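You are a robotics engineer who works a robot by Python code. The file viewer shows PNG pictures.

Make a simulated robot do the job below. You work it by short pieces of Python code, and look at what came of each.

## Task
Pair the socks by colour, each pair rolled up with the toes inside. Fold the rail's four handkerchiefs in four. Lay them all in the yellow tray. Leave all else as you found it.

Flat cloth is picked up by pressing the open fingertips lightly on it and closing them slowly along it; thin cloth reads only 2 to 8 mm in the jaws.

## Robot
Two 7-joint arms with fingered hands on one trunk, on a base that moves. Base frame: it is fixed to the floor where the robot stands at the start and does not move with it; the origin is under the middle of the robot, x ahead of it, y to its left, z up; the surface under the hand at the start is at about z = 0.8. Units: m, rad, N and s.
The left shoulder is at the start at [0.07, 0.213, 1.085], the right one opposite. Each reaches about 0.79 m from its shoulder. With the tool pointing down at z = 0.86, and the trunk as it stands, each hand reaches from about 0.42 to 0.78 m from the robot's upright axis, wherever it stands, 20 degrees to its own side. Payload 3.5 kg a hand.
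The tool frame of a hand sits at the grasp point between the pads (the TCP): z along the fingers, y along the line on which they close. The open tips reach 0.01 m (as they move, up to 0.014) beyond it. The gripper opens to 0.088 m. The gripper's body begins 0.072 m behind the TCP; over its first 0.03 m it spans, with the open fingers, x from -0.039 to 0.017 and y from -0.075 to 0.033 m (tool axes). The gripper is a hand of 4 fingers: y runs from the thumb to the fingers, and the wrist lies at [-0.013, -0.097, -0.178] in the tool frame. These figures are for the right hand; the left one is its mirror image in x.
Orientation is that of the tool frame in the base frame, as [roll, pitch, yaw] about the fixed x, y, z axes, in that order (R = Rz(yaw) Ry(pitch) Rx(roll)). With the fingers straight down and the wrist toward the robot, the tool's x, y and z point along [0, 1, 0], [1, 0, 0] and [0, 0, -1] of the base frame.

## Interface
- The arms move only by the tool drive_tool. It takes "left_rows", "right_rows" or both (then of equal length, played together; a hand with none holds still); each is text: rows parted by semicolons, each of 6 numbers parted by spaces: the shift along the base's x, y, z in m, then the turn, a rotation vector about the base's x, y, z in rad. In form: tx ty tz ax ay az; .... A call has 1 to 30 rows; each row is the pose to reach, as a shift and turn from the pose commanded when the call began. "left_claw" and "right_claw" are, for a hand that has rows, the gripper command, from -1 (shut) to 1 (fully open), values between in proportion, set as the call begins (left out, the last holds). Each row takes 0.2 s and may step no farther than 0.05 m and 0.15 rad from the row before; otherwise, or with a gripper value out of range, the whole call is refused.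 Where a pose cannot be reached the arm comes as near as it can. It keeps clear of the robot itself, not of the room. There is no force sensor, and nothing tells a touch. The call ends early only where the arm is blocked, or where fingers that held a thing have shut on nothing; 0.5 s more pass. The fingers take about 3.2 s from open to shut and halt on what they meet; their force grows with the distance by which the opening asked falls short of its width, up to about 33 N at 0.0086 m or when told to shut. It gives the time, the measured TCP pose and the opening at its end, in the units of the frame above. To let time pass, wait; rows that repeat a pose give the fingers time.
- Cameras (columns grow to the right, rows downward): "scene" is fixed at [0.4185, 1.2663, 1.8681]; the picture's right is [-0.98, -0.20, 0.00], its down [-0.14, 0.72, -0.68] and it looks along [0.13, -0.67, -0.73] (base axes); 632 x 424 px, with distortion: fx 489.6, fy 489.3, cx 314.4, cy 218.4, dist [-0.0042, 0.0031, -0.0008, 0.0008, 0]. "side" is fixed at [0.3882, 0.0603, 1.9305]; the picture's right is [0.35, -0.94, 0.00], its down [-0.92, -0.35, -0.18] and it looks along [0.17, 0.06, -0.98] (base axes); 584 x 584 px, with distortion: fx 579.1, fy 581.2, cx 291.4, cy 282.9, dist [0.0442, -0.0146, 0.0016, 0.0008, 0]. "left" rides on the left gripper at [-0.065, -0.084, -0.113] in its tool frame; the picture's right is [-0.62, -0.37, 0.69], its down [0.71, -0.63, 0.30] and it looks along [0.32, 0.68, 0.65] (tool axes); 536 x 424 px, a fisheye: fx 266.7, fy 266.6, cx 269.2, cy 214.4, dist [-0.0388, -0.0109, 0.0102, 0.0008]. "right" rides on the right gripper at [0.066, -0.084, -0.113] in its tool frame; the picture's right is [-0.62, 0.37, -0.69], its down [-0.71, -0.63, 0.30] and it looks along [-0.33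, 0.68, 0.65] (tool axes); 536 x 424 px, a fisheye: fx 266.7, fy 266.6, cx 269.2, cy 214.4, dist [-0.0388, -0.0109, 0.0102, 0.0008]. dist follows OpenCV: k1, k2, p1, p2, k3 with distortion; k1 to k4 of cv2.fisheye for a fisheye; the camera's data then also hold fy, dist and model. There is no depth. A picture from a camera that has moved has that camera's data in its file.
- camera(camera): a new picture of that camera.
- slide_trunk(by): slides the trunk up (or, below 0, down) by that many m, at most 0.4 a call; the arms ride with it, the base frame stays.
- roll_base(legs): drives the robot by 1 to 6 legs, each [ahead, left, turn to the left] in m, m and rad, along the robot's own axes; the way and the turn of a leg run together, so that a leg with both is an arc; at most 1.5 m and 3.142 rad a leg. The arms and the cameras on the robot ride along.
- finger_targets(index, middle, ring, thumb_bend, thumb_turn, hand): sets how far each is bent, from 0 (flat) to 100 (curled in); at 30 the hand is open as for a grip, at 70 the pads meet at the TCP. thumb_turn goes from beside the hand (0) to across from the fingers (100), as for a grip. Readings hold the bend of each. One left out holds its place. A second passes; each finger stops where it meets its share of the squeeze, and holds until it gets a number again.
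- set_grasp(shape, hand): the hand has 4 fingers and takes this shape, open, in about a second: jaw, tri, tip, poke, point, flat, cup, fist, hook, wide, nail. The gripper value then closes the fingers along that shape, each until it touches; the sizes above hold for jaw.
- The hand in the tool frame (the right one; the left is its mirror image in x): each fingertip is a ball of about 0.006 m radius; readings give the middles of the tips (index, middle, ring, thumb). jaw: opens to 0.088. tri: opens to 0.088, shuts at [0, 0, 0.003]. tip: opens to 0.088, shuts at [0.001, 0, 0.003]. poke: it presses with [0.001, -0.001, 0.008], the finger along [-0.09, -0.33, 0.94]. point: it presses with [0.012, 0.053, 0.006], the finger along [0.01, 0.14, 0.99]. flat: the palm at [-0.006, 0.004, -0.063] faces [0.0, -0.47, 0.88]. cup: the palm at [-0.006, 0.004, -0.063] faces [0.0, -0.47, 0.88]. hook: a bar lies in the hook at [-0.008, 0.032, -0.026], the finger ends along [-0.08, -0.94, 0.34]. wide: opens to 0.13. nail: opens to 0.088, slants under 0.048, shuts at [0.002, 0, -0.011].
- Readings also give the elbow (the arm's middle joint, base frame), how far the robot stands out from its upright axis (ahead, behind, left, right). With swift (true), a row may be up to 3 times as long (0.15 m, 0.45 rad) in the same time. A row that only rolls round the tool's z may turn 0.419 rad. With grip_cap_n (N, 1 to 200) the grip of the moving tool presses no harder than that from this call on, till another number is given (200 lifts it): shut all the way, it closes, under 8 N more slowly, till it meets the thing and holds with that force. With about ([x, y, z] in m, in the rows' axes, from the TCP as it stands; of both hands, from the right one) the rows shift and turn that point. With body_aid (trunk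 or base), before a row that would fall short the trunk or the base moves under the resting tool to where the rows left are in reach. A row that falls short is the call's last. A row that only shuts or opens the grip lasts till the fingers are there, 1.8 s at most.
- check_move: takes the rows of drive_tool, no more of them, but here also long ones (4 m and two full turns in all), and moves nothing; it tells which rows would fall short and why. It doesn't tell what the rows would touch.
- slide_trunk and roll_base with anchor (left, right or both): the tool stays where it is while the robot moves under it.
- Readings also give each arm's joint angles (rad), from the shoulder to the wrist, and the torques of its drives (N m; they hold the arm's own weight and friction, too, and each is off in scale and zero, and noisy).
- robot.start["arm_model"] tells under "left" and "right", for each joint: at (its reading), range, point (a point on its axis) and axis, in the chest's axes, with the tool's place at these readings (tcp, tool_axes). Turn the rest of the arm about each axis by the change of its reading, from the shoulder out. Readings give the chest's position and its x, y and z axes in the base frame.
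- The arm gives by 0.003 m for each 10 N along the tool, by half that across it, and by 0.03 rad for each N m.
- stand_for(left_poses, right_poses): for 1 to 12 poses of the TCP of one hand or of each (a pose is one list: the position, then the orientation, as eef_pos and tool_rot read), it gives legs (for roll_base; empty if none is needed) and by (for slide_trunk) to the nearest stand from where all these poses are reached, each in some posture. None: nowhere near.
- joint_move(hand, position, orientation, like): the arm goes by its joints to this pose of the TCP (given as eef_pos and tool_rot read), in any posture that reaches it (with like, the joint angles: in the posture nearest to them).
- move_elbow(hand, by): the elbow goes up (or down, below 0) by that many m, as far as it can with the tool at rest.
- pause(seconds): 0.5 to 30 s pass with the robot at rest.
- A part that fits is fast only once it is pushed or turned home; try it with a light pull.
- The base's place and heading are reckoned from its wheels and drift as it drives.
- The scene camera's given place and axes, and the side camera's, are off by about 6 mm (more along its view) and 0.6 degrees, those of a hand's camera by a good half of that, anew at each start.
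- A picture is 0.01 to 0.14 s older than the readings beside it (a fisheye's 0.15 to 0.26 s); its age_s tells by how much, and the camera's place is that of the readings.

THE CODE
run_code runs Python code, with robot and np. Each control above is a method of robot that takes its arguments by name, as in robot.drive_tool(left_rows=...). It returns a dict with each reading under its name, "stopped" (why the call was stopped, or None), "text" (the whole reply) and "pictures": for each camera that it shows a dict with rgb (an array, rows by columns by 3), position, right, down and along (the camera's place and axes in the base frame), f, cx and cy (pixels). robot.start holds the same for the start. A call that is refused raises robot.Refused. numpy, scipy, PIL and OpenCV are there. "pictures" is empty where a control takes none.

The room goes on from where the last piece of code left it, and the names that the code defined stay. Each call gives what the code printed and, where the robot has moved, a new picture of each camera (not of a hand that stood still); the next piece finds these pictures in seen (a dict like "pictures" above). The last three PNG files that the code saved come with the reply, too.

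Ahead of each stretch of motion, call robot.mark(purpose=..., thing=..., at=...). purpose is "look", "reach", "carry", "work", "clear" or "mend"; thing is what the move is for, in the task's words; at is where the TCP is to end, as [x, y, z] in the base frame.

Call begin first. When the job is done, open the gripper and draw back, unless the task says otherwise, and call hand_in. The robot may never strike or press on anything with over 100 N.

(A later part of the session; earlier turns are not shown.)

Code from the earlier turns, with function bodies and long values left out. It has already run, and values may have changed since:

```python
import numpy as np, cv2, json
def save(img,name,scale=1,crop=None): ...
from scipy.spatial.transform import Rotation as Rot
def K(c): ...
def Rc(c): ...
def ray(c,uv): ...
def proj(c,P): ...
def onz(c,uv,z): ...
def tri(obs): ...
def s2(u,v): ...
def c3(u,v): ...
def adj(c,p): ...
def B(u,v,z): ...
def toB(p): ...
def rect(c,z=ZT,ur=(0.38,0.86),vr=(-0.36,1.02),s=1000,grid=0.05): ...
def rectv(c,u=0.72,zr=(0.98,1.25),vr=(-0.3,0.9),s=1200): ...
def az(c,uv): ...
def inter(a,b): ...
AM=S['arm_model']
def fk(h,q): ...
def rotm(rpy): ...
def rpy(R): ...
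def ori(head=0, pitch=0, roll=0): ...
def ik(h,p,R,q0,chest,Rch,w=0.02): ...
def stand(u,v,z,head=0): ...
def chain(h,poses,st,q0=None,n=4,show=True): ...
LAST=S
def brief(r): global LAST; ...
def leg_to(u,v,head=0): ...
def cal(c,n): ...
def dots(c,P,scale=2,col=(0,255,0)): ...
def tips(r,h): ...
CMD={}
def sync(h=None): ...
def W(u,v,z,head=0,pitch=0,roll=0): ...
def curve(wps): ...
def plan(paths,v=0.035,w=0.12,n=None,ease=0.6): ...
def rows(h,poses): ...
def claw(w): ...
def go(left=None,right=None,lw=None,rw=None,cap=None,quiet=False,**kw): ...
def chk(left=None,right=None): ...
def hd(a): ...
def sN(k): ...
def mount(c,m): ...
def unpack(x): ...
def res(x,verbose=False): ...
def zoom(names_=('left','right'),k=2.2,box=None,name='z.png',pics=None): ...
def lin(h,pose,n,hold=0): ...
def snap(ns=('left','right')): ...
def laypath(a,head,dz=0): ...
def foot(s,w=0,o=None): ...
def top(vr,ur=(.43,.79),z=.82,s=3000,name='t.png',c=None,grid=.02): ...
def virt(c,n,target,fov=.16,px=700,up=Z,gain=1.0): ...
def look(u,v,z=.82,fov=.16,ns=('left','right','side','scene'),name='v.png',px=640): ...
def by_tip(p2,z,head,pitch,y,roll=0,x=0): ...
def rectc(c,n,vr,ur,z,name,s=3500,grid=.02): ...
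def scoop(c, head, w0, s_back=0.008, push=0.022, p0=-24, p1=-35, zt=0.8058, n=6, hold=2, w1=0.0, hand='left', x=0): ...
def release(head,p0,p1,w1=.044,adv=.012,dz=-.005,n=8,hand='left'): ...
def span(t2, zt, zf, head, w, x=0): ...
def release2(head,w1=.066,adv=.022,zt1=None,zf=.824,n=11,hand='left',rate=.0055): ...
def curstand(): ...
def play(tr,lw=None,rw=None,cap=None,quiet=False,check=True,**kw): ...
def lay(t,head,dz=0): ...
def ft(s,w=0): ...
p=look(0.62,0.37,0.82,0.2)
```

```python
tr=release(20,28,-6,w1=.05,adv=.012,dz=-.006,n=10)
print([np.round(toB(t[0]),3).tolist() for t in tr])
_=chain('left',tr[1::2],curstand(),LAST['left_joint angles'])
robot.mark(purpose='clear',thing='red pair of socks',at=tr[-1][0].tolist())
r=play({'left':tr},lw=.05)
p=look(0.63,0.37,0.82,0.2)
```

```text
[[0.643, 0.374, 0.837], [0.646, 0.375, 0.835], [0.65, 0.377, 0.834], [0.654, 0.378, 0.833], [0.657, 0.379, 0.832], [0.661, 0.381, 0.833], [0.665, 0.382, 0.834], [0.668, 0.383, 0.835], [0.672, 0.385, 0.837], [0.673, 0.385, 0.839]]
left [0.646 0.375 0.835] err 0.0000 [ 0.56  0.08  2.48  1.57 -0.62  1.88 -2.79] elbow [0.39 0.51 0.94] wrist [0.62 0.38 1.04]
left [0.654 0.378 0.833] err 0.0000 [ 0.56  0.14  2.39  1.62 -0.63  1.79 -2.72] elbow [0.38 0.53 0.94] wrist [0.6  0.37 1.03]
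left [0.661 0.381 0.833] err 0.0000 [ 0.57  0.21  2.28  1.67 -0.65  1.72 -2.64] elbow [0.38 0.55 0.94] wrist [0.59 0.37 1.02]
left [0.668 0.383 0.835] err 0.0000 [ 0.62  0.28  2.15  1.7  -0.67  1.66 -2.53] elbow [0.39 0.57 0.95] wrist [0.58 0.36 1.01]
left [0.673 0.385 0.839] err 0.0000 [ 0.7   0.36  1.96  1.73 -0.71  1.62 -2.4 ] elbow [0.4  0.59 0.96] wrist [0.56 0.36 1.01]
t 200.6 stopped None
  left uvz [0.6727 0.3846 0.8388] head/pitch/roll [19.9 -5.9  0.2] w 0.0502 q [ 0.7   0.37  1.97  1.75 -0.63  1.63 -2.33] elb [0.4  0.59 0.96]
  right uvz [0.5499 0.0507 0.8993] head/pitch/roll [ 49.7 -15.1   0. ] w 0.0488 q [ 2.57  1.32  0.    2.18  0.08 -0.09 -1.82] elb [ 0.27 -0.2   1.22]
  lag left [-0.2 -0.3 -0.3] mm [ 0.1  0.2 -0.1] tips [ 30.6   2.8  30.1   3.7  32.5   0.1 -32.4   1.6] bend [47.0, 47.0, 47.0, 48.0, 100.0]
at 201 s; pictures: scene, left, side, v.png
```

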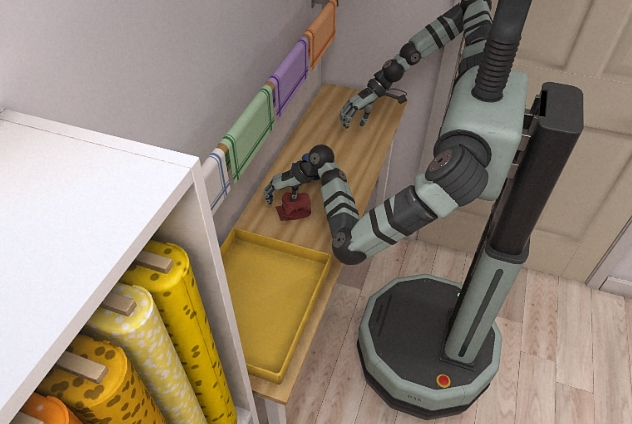

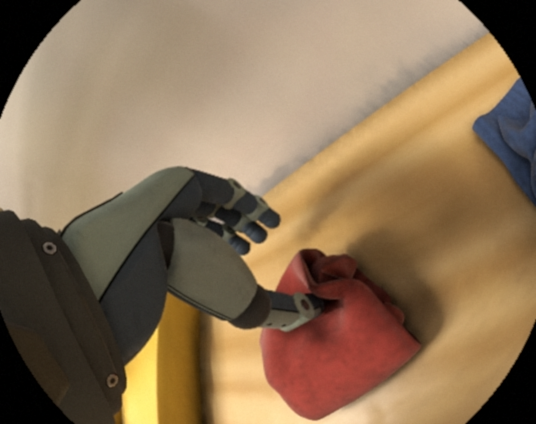

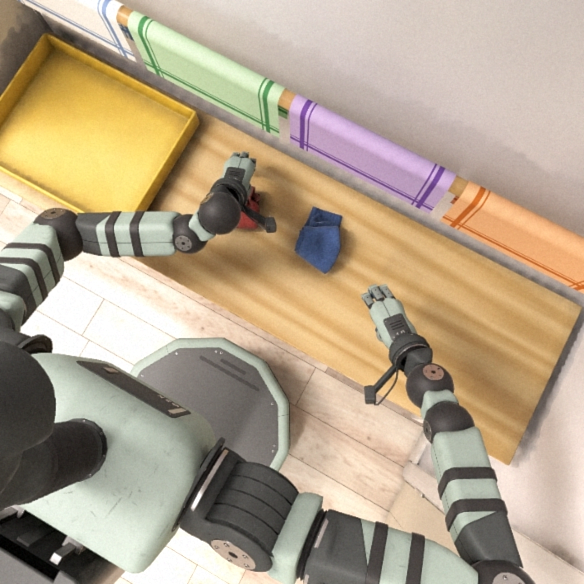

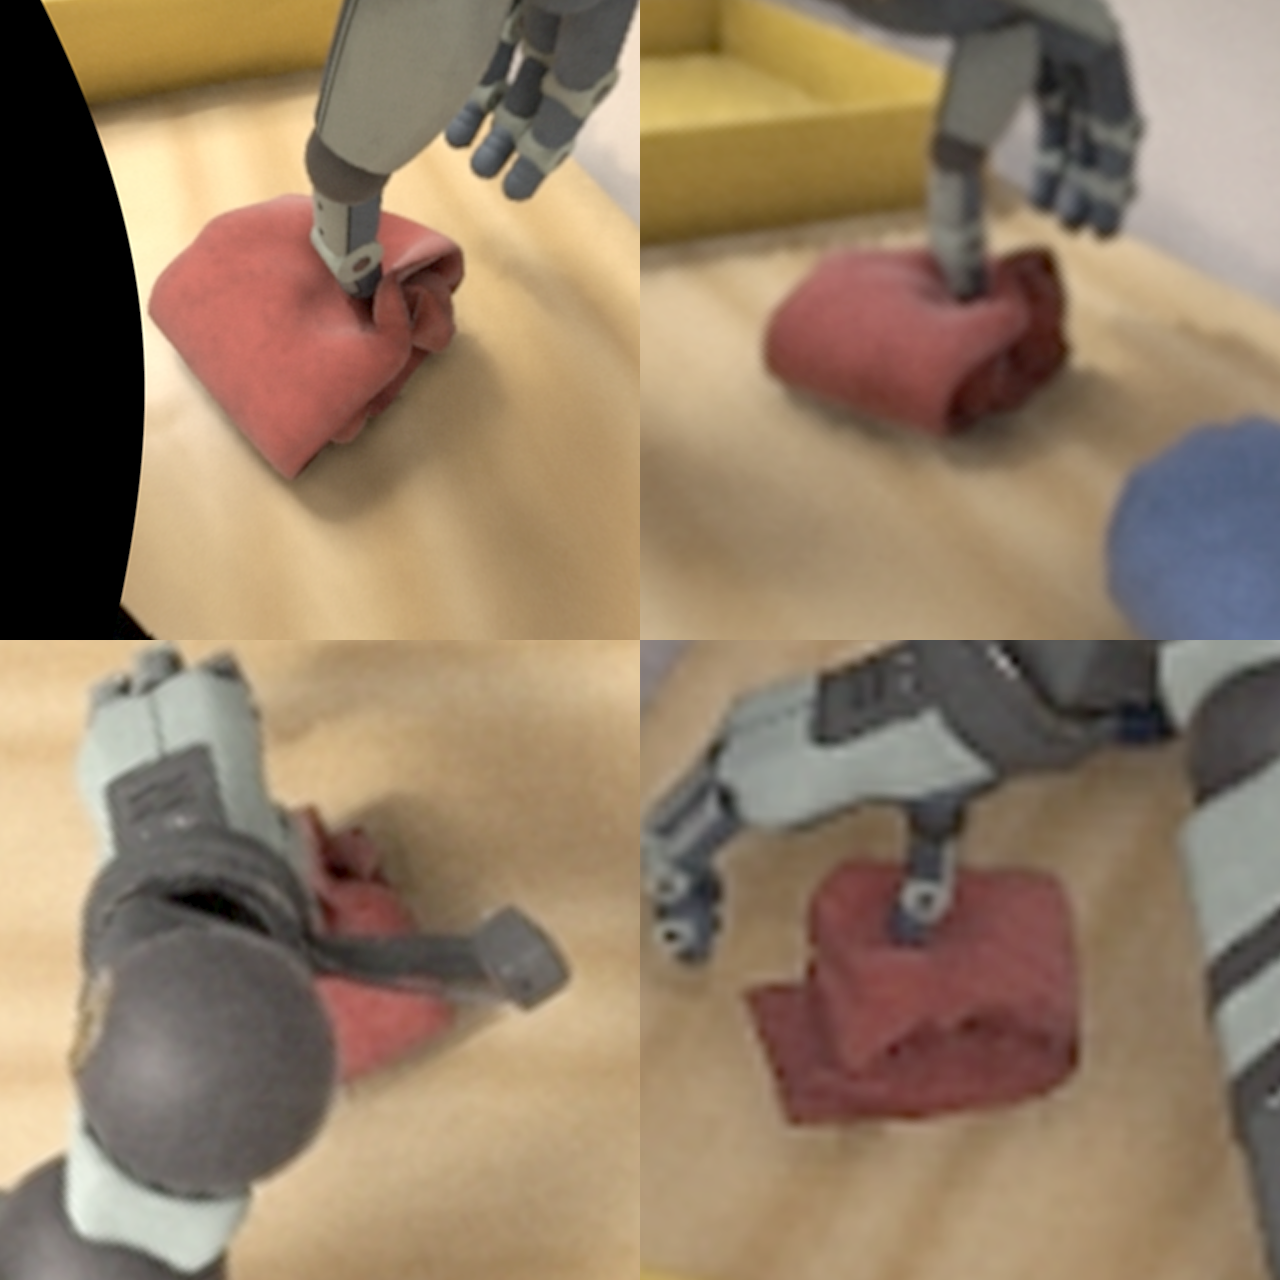

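```python
g=W(.629,.369,.820,23,-8)
wps=[W(.660,.380,.862,21,-7),W(.634,.371,.860,23,-8),g]
_=chain('left',wps+[W(.63,.39,.90,20,-5),W(.64,.48,.945,10,0),W(.66,.59,.94,0,8),W(.69,.60,.88,0,15),W(.672,.60,.828,0,20)],curstand(),LAST['left_joint angles'])
robot.mark(purpose='reach',thing='red pair of socks',at=g[0].tolist())
r=go(left=wps,lw=.088,v=.018)
p=look(0.63,0.37,0.82,0.2)
```

```text
left [0.66  0.38  0.862] err 0.0000 [ 0.78  0.4   1.88  1.83 -0.64  1.73 -2.25] elbow [0.42 0.6  0.98] wrist [0.55 0.35 1.03]
left [0.634 0.371 0.86 ] err 0.0000 [ 0.87  0.43  1.7   1.9  -0.63  1.81 -2.06] elbow [0.43 0.6  1.  ] wrist [0.52 0.34 1.02]
left [0.629 0.369 0.82 ] err 0.0002 [ 0.83  0.42  1.64  1.83 -0.64  1.73 -2.  ] elbow [0.42 0.6  0.99] wrist [0.51 0.33 0.98]
left [0.63 0.39 0.9 ] err 0.0000 [ 0.82  0.47  1.89  2.02 -0.65  1.88 -2.27] elbow [0.42 0.62 0.99] wrist [0.52 0.36 1.07]
left [0.64  0.48  0.945] err 0.0050 [ 0.53  0.44  2.54  2.11 -0.67  1.9  -2.97] elbow [0.37 0.62 0.95] wrist [0.54 0.47 1.12]
left [0.66 0.59 0.94] err 0.1105 [ 0.53  0.56  2.54  2.08 -0.6   1.92 -2.97] elbow [0.36 0.65 0.96] wrist [0.55 0.49 1.11]
left [0.69 0.6  0.88] err 0.1291 [ 0.53  0.45  2.54  1.81 -0.5   1.81 -2.97] elbow [0.37 0.62 0.95] wrist [0.6  0.48 1.06]
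left [0.672 0.6   0.828] err 0.1308 [ 0.45  0.42  2.54  1.74 -0.49  1.77 -2.97] elbow [0.35 0.61 0.94] wrist [0.6  0.48 1.02]
t 202.8 stopped None
  left uvz [0.6286 0.3687 0.8186] head/pitch/roll [23.2 -8.   0.4] w 0.0814 q [ 0.86  0.41  1.59  1.83 -0.7   1.74 -2.02] elb [0.42 0.6  0.99]
  right uvz [0.5499 0.0507 0.8994] head/pitch/roll [ 49.7 -15.1   0. ] w 0.0488 q [ 2.57  1.32  0.    2.18  0.08 -0.09 -1.82] elb [ 0.27 -0.2   1.22]
  lag left [-0.4 -0.3 -1.4] mm [0.4 0.2 0.2] tips [ 48.6   2.2  50.2   3.2  50.    0.6 -49.5   1. ] bend [31.0, 30.0, 30.0, 34.0, 98.0]
at 203 s; pictures: scene, left, side, v.png
```

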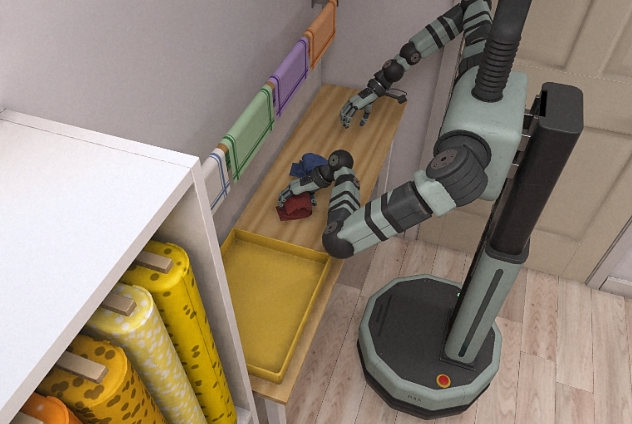

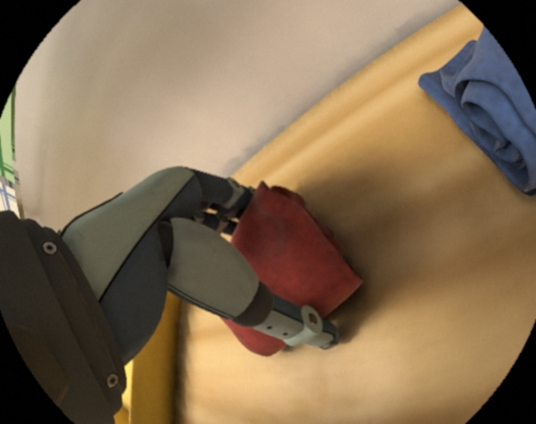

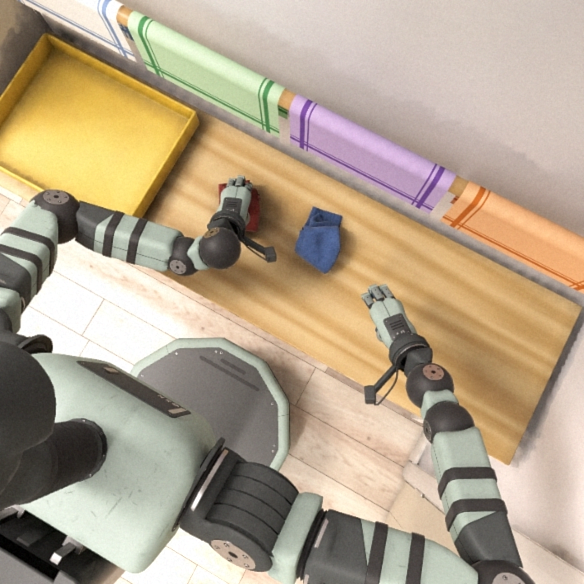

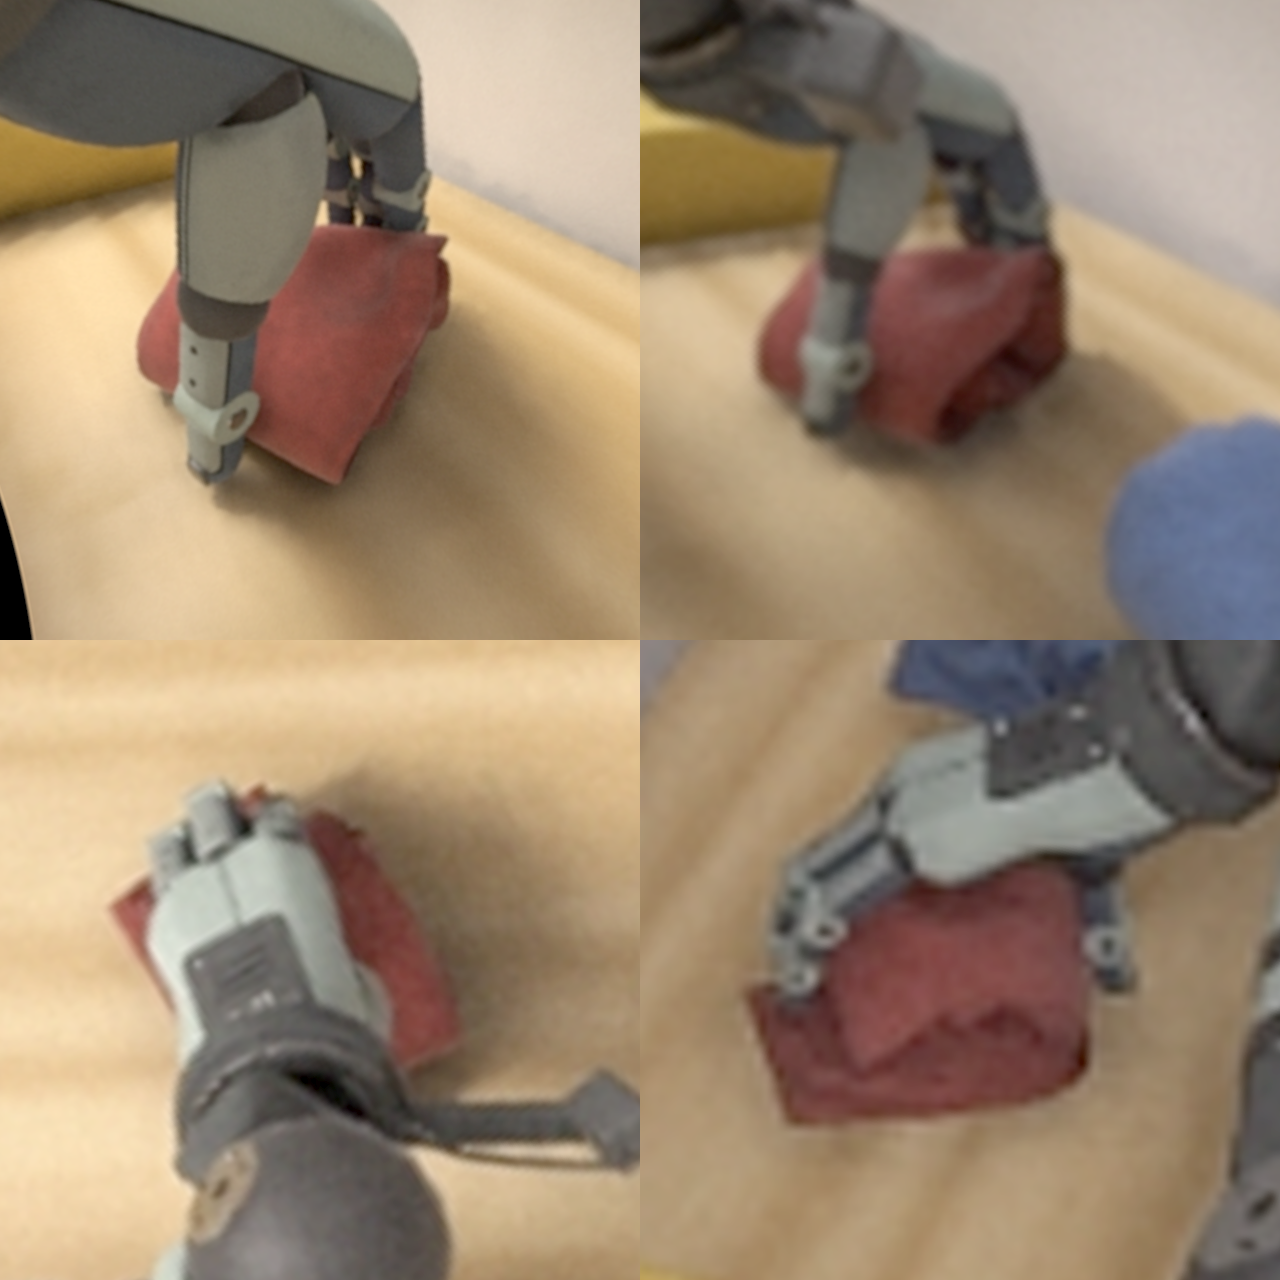

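```python
robot.mark(purpose='reach',thing='red pair of socks',at=W(.629,.369,.817,23,-5)[0].tolist())
r=play({'left':lin('left',W(.629,.369,.817,23,-5),6,3)},lw=.034)
p=look(0.63,0.37,0.82,0.2)
carry=[W(.63,.39,.90,20,-5),W(.64,.48,.945,10,0),W(.66,.59,.94,0,8),W(.69,.60,.88,0,15),W(.672,.60,.828,0,20)]
t=chk(left=carry)
```

```text
t 205.6 stopped None
  left uvz [0.6283 0.3691 0.8165] head/pitch/roll [23.1 -5.1  0.4] w 0.0198 q [ 0.79  0.4   1.7   1.82 -0.7   1.74 -2.11] elb [0.41 0.6  0.98]
  right uvz [0.5499 0.0507 0.8994] head/pitch/roll [ 49.7 -15.1   0. ] w 0.0488 q [ 2.57  1.32  0.    2.18  0.08 -0.09 -1.82] elb [ 0.27 -0.2   1.22]
  lag left [-0.7  0.1 -0.5] mm [0.4 0.1 0.1] tips [ 12.3   3.1  16.1   2.5  11.7   0.3 -14.7   2.1] bend [64.0, 62.0, 66.0, 61.0, 100.0]
left hand would fall short: row 3, 4, 5 (row 3: joint 3, 7 at its end (1 is at the shoulder); short by 0.111 m and 0.227 rad; another posture of the arm reaches the last pose; with body_aid the robot looks for a place from which the rows are in reach)
left fingertips at the last pose, as now bent (base frame): [[0.76, 0.493, 0.82], [0.764, 0.506, 0.819], [0.762, 0.521, 0.824], [0.732, 0.501, 0.831]]
at 206 s; pictures: scene, left, side, v.png
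```

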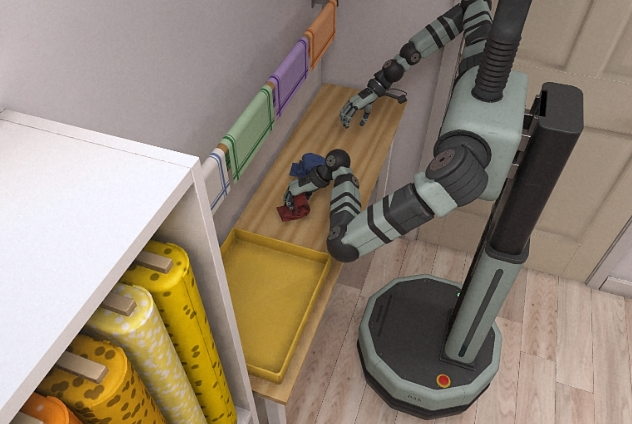

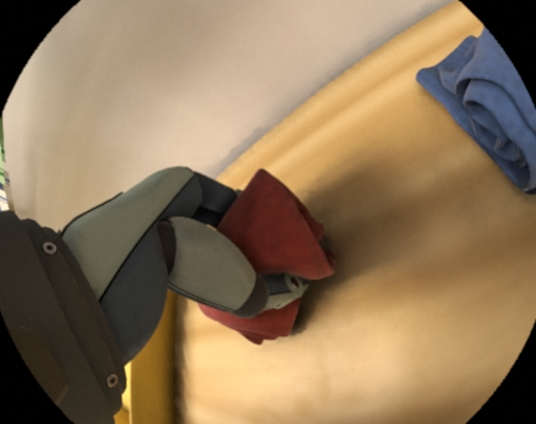

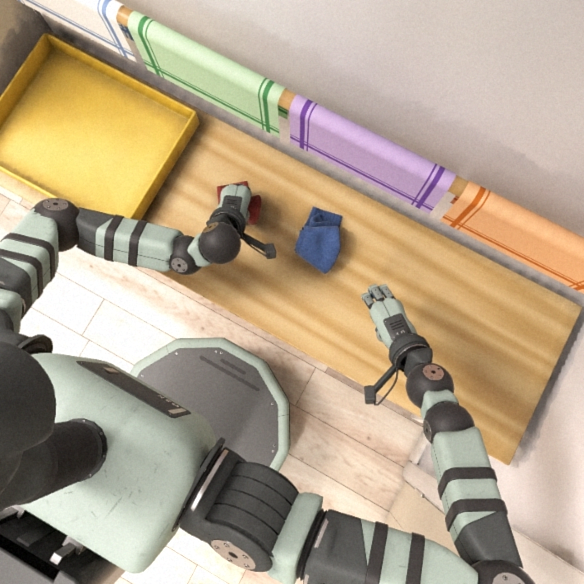

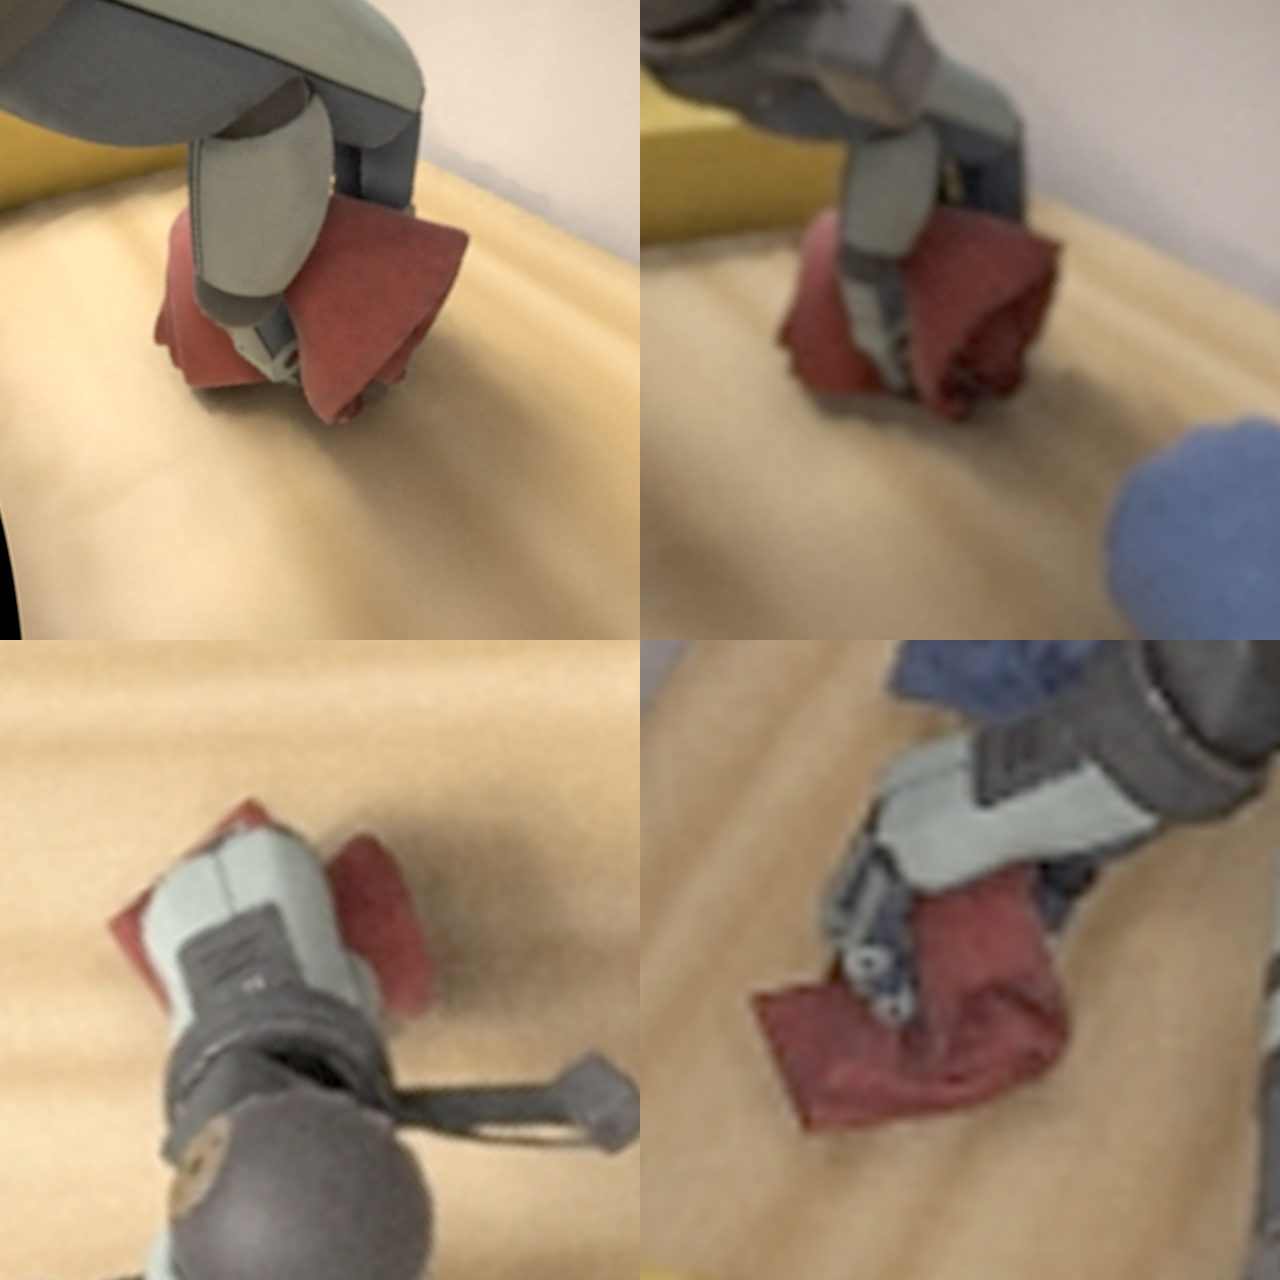

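```python
robot.mark(purpose='carry',thing='red pair of socks',at=W(.672,.60,.828)[0].tolist())
r=robot.move_elbow(hand='left',by=.15); print(r['text'][:200]); brief(r)
t=chk(left=carry)
_=chain('left',carry,curstand(),LAST['left_joint angles'])
```

```text
clock: 207.3
left_eef_pos: [0.6739, 0.2761, 0.816]
left_tool_rot: [3.054, -0.005, 1.829]
left_gripper_width: 0.0173
left_shape: jaw
left_bend: [64.0, 62.0, 68.0, 61.0, 100.0]
left_fingertips: [[-0.005
t 207.3 stopped None
  left uvz [0.6283 0.3683 0.816 ] head/pitch/roll [22.9 -5.   0.3] w 0.0173 q [ 0.95  0.33  1.42  1.73 -1.3   1.81 -2.47] elb [0.44 0.58 1.  ]
  right uvz [0.5501 0.0505 0.8992] head/pitch/roll [ 49.7 -15.1   0. ] w 0.0488 q [ 2.57  1.32  0.    2.18  0.08 -0.09 -1.82] elb [ 0.27 -0.2   1.22]
left hand would fall short: row 3, 4, 5 (row 3: joint 3, 7 at its end (1 is at the shoulder); short by 0.111 m and 0.227 rad; another posture of the arm reaches the last pose; with body_aid the robot looks for a place from which the rows are in reach)
left fingertips at the last pose, as now bent (base frame): [[0.759, 0.493, 0.819], [0.763, 0.506, 0.82], [0.76, 0.521, 0.825], [0.733, 0.501, 0.831]]
left [0.63 0.39 0.9 ] err 0.0002 [ 1.12  0.46  1.46  1.96 -1.24  1.98 -2.51] elbow [0.46 0.61 1.05] wrist [0.52 0.36 1.07]
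left [0.64  0.48  0.945] err 0.0052 [ 0.53  0.44  2.54  2.11 -0.67  1.9  -2.97] elbow [0.37 0.62 0.95] wrist [0.54 0.47 1.12]
left [0.66 0.59 0.94] err 0.1107 [ 0.53  0.56  2.54  2.08 -0.6   1.92 -2.97] elbow [0.36 0.65 0.96] wrist [0.55 0.49 1.11]
left [0.69 0.6  0.88] err 0.1293 [ 0.53  0.45  2.54  1.81 -0.5   1.81 -2.97] elbow [0.37 0.62 0.95] wrist [0.6  0.48 1.06]
left [0.672 0.6   0.828] err 0.1310 [ 0.45  0.42  2.54  1.74 -0.49  1.77 -2.97] elbow [0.35 0.61 0.94] wrist [0.6  0.48 1.02]
at 207 s; pictures: scene, side
```

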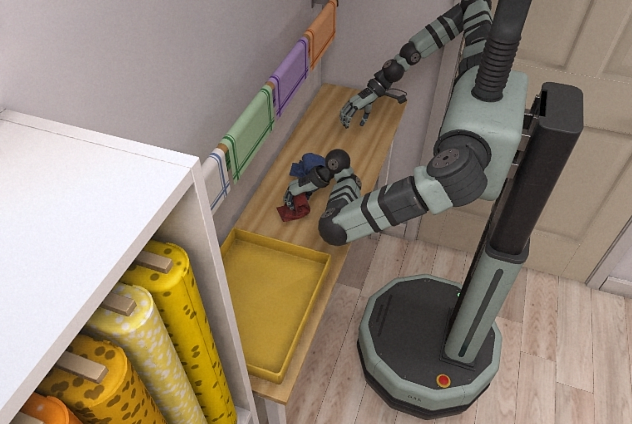

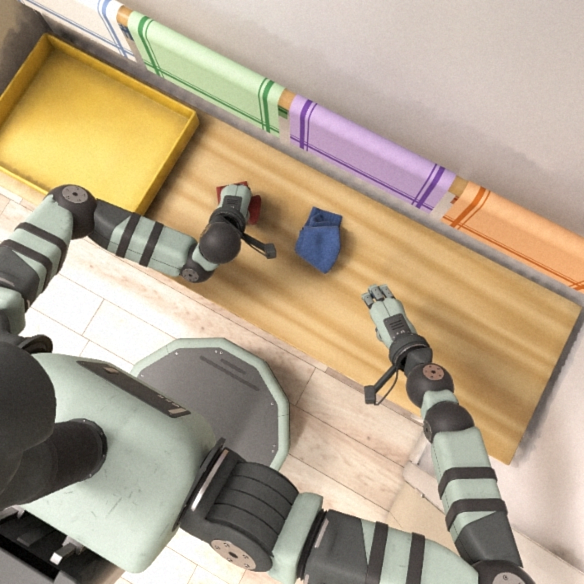

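```python
sync()
def tryp(name,wps,h='left',show=False):
    N=24
    P=[CMD[h]]+wps; seq=[]
    k=max(1,N//len(wps))
    for a,b in zip(P[:-1],P[1:]):
        rv=Rot.from_matrix(b[1]@a[1].T).as_rotvec()
        seq+= [(a[0]+(b[0]-a[0])*t,Rot.from_rotvec(rv*t).as_matrix()@a[1]) for t in np.arange(1,k+1)/k]
    t=robot.check_move(**{h+'_rows':rows(h,seq)})['text'].split('\n')[0]
    print(name,':',t[:170])
    if show: chain(h,wps,curstand(),LAST[h+'_joint angles'])
end=[W(.69,.60,.88,0,15),W(.672,.60,.828,0,20)]
tryp('A',[W(.63,.38,.87,0,-10),W(.64,.42,.93,-25,-15),W(.65,.52,.945,-25,-10),W(.66,.59,.94,-10,0)]+end,show=True)
tryp('B',[W(.63,.37,.85,0,-20),W(.64,.39,.90,-25,-25),W(.65,.50,.945,-25,-15),W(.66,.59,.94,-10,0)]+end,show=True)
tryp('C',[W(.64,.38,.88,10,-20),W(.66,.42,.93,0,-30),W(.67,.52,.945,0,-25),W(.67,.59,.94,0,-10)]+end,show=True)
tryp('D',[W(.63,.37,.86,-10,-5),W(.63,.40,.92,-45,-5),W(.64,.50,.945,-40,0),W(.66,.59,.94,-15,5)]+end,show=True)
```

```text
A : left hand would fall short: row 6, 7, 8, 9, 10, 11, 12, 13, 14, 15, 16, 17, 18, 19, 20, 21, 22, 23, 24 (row 6: joint 3, 7 at its end (1 is at the shoulder); short by 0.01
left [0.63 0.38 0.87] err 0.0001 [ 0.56  0.44  2.01  2.04 -1.01  1.5  -2.97] elbow [0.37 0.61 0.95] wrist [0.5  0.39 1.03]
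left [0.64 0.42 0.93] err 0.0748 [ 0.24  0.35  2.54  2.26 -0.24  1.4  -2.97] elbow [0.3  0.59 0.91] wrist [0.48 0.42 1.06]
left [0.65  0.52  0.945] err 0.1312 [ 0.26  0.55  2.54  2.33 -0.36  1.48 -2.97] elbow [0.3  0.65 0.93] wrist [0.47 0.46 1.07]
left [0.66 0.59 0.94] err 0.1311 [ 0.4   0.6   2.54  2.21 -0.54  1.72 -2.97] elbow [0.33 0.66 0.95] wrist [0.51 0.49 1.09]
left [0.69 0.6  0.88] err 0.1303 [ 0.53  0.45  2.54  1.81 -0.5   1.81 -2.97] elbow [0.37 0.62 0.95] wrist [0.6  0.48 1.06]
left [0.672 0.6   0.828] err 0.1310 [ 0.45  0.42  2.54  1.74 -0.49  1.77 -2.97] elbow [0.35 0.61 0.94] wrist [0.6  0.48 1.02]
B : every row is in reach
left [0.63 0.37 0.85] err 0.0002 [ 0.84  0.53  1.46  2.   -1.18  1.34 -2.64] elbow [0.41 0.63 0.99] wrist [0.48 0.38 0.98]
left [0.64 0.39 0.9 ] err 0.0002 [ 0.42  0.77  2.43  2.15  0.39  0.84 -2.01] elbow [0.32 0.7  0.98] wrist [0.5  0.47 1.02]
left [0.65  0.5   0.945] err 0.0002 [ 0.7   1.05  2.54  2.09  0.96  0.51 -1.5 ] elbow [0.33 0.76 1.07] wrist [0.53 0.57 1.09]
left [0.66 0.59 0.94] err 0.0000 [ 0.93  1.03  2.49  1.84  1.36  0.48 -1.26] elbow [0.36 0.75 1.09] wrist [0.57 0.62 1.12]
left [0.69 0.6  0.88] err 0.0001 [ 1.13  0.81  2.23  1.34  1.43  0.52 -1.26] elbow [0.42 0.7  1.1 ] wrist [0.64 0.61 1.08]
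left [0.672 0.6   0.828] err 0.0000 [ 1.06  0.78  2.19  1.27  1.38  0.51 -1.31] elbow [0.41 0.7  1.08] wrist [0.64 0.61 1.03]
C : every row is in reach
left [0.64 0.38 0.88] err 0.0001 [ 1.26  0.46  1.07  2.   -1.23  1.67 -2.26] elbow [0.47 0.61 1.08] wrist [0.49 0.37 1.01]
left [0.66 0.42 0.93] err 0.0002 [ 1.1   0.76  1.34  2.16 -1.03  1.31 -2.41] elbow [0.42 0.69 1.06] wrist [0.49 0.43 1.04]
left [0.67  0.52  0.945] err 0.0002 [ 0.52  0.99  2.54  2.19  0.59  1.05 -1.53] elbow [0.32 0.75 1.04] wrist [0.51 0.53 1.07]
left [0.67 0.59 0.94] err 0.0001 [ 0.78  1.07  2.54  1.98  1.16  0.71 -1.16] elbow [0.34 0.76 1.08] wrist [0.54 0.6  1.1 ]
left [0.69 0.6  0.88] err 0.0001 [ 1.13  0.81  2.24  1.34  1.44  0.52 -1.26] elbow [0.42 0.7  1.1 ] wrist [0.64 0.61 1.08]
left [0.672 0.6   0.828] err 0.0000 [ 1.05  0.78  2.2   1.27  1.38  0.51 -1.31] elbow [0.41 0.7  1.08] wrist [0.64 0.61 1.03]
D : left hand would fall short: row 5, 6, 7, 8, 9, 10, 11, 12, 13, 14, 15, 16, 17, 18, 19, 20, 21, 22, 23, 24 (row 5: joint 3, 7 at its end (1 is at the shoulder); short by 0
left [0.63 0.37 0.86] err 0.0065 [ 0.26  0.2   2.54  2.03 -0.33  1.46 -2.97] elbow [0.31 0.55 0.9 ] wrist [0.52 0.4  1.03]
left [0.63 0.4  0.92] err 0.1326 [ 0.23  0.23  2.54  2.2   0.09  1.46 -2.97] elbow [0.3  0.56 0.9 ] wrist [0.47 0.38 1.05]
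left [0.64  0.5   0.945] err 0.1737 [ 0.27  0.43  2.54  2.3  -0.09  1.59 -2.97] elbow [0.31 0.61 0.92] wrist [0.47 0.42 1.07]
left [0.66 0.59 0.94] err 0.1682 [ 0.42  0.56  2.54  2.18 -0.44  1.78 -2.97] elbow [0.34 0.65 0.95] wrist [0.52 0.48 1.09]
left [0.69 0.6  0.88] err 0.1456 [ 0.53  0.45  2.54  1.81 -0.5   1.81 -2.97] elbow [0.37 0.62 0.95] wrist [0.6  0.48 1.06]
left [0.672 0.6   0.828] err 0.1310 [ 0.45  0.42  2.54  1.74 -0.49  1.77 -2.97] elbow [0.35 0.61 0.94] wrist [0.6  0.48 1.02]
at 207 s; pictures: scene, side
```

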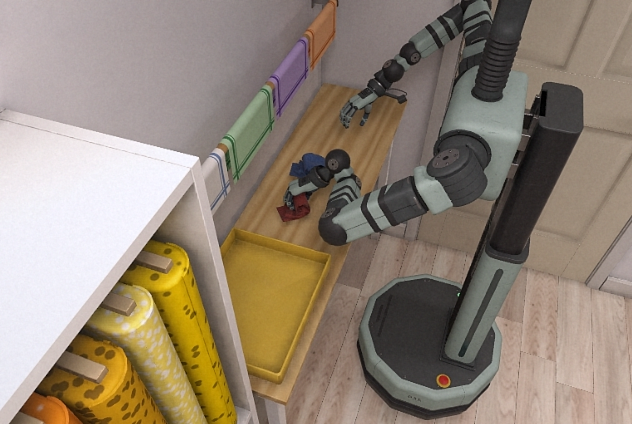

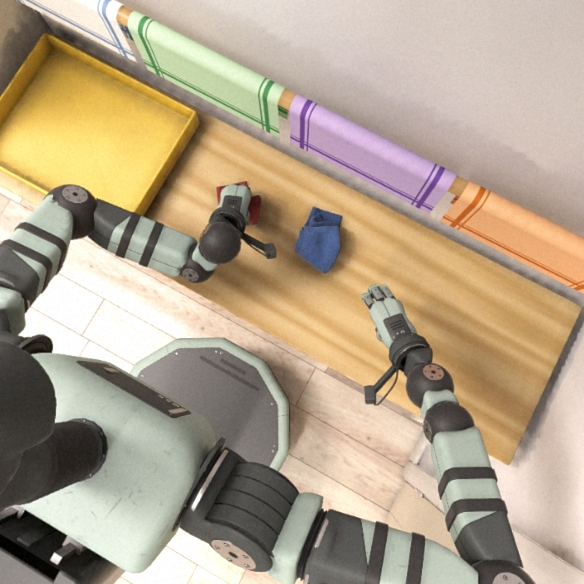

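```python
C=[W(.638,.378,.87,12,-18),W(.655,.42,.92,0,-30),W(.668,.52,.935,0,-25),W(.672,.59,.925,0,-12),W(.676,.602,.895,0,-3)]
tryp('C',C)
robot.mark(purpose='carry',thing='red pair of socks',at=W(.675,.602,.825)[0].tolist())
r=go(left=C,v=.03,w=.1)
p=look(0.68,0.60,0.85,0.25)
```

```text
C : every row is in reach
t 211.5 stopped None
  left uvz [0.6758 0.6021 0.8954] head/pitch/roll [ 0.1 -2.8  0. ] w 0.0173 q [ 1.04  1.12  2.1   1.84  1.03  0.58 -1.15] elb [0.35 0.76 1.11]
  right uvz [0.5499 0.0517 0.8995] head/pitch/roll [ 49.7 -15.1   0. ] w 0.0488 q [ 2.57  1.32  0.    2.18  0.09 -0.09 -1.82] elb [ 0.27 -0.2   1.22]
  lag left [-0.2  0.1  0.4] mm [-0.   0.2  0.1] tips [ 12.1   4.   14.6   3.4   7.5  -0.6 -15.8   2.2] bend [64.0, 62.0, 68.0, 61.0, 100.0]
at 212 s; pictures: scene, left, side, v.png
```

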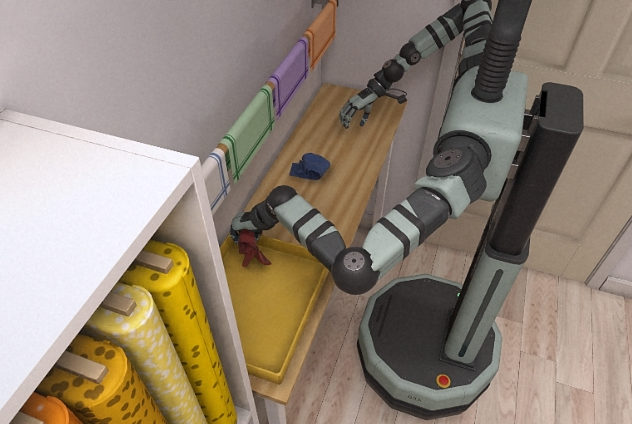

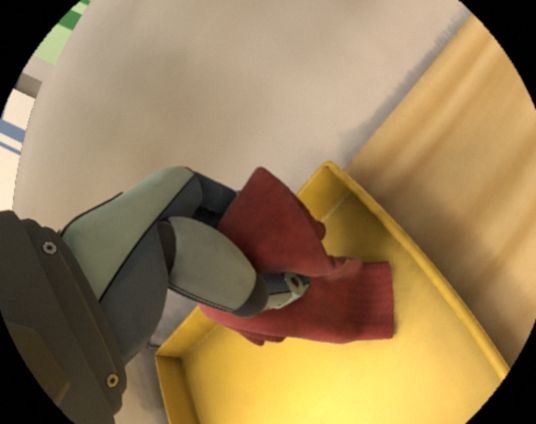

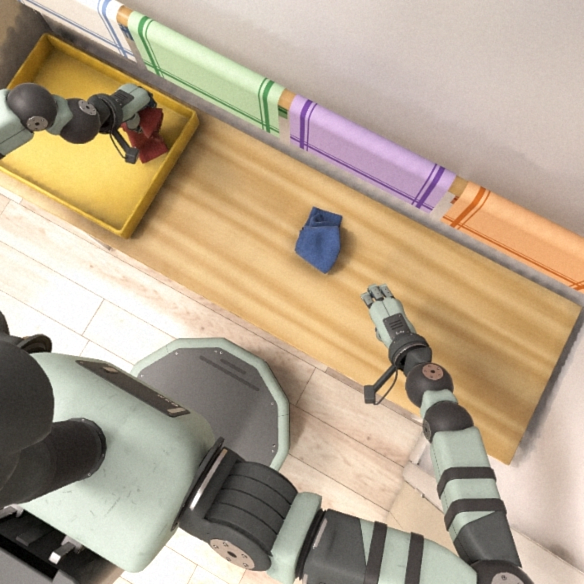

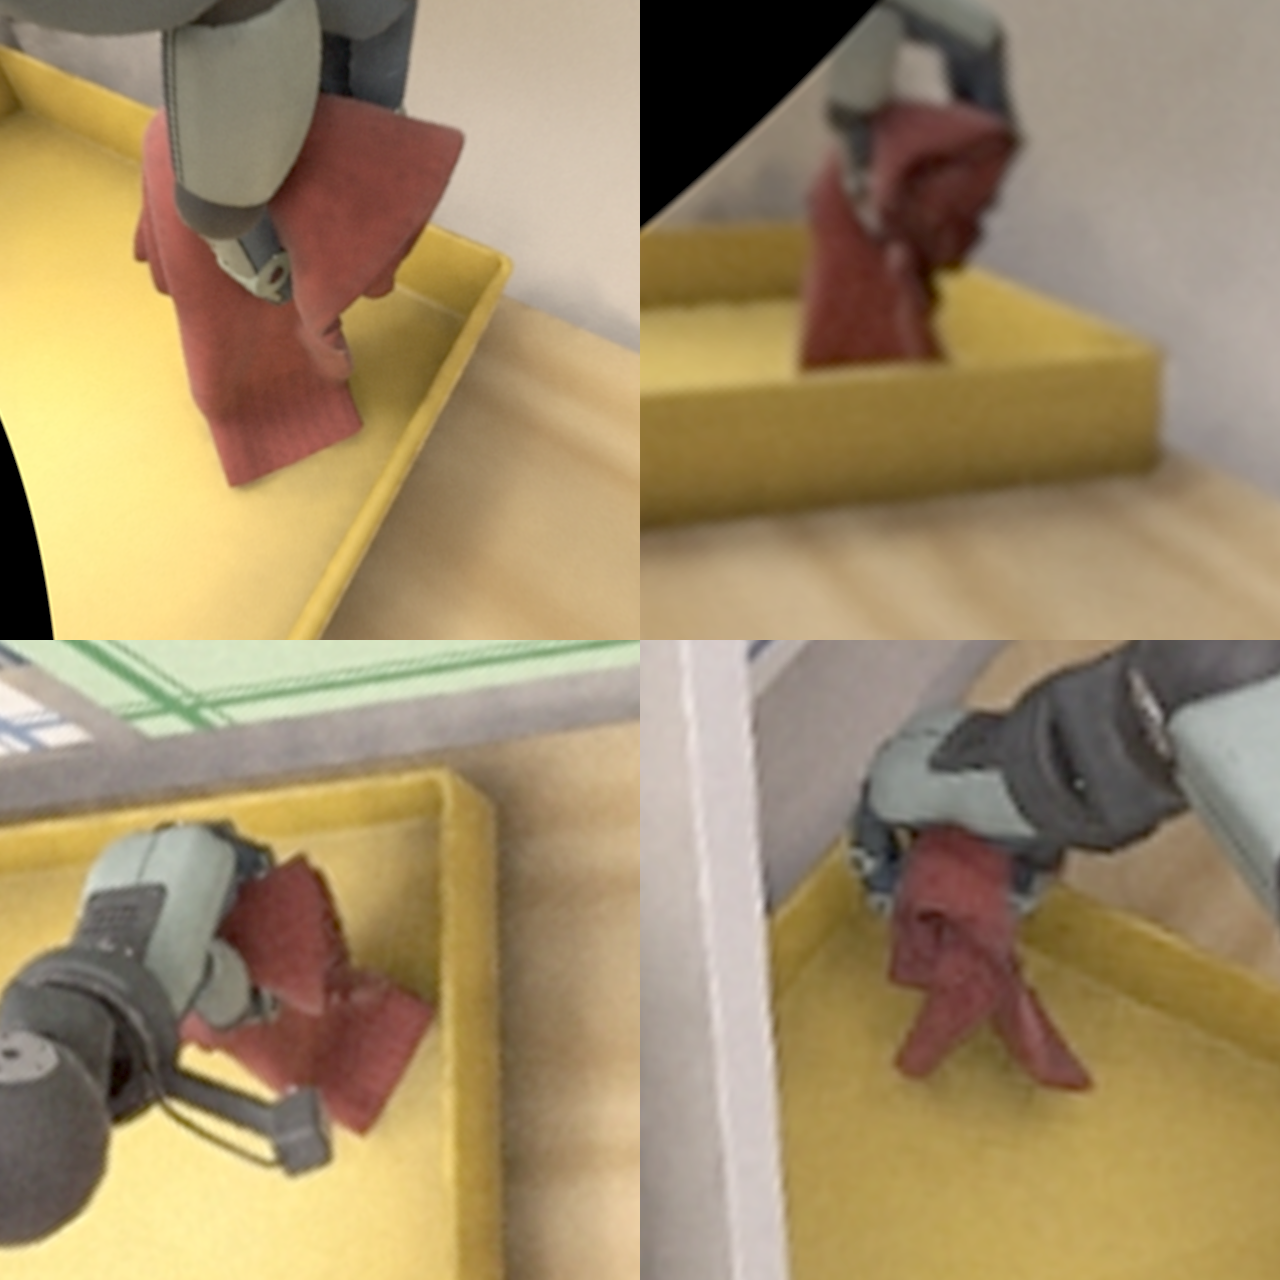

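```python
C=[W(.662,.604,.912,-3,0),W(.625,.605,.910,-8,3),W(.585,.604,.895,-10,6),W(.552,.603,.872,-10,8)]
tryp('C',C)
robot.mark(purpose='carry',thing='red pair of socks',at=W(.54,.603,.828)[0].tolist())
r=go(left=C,v=.018,w=.1)
p=look(0.57,0.60,0.83,0.22)
```

```text
C : every row is in reach
t 214.9 stopped None
  left uvz [0.5517 0.6038 0.8718] head/pitch/roll [-9.9  8.1 -0.3] w 0.0173 q [ 1.    1.37  2.01  2.16  1.08  0.41 -1.11] elb [0.29 0.79 1.14]
  right uvz [0.5496 0.0518 0.8996] head/pitch/roll [ 49.7 -15.1   0. ] w 0.0488 q [ 2.57  1.32  0.    2.18  0.08 -0.09 -1.82] elb [ 0.27 -0.2   1.22]
  lag left [-0.3  0.8 -0.2] mm [-0.3  0.2  0.1] tips [ 12.1   4.   14.6   3.4   7.5  -0.6 -15.8   2.2] bend [64.0, 62.0, 68.0, 61.0, 100.0]
at 215 s; pictures: scene, left, side, v.png
```

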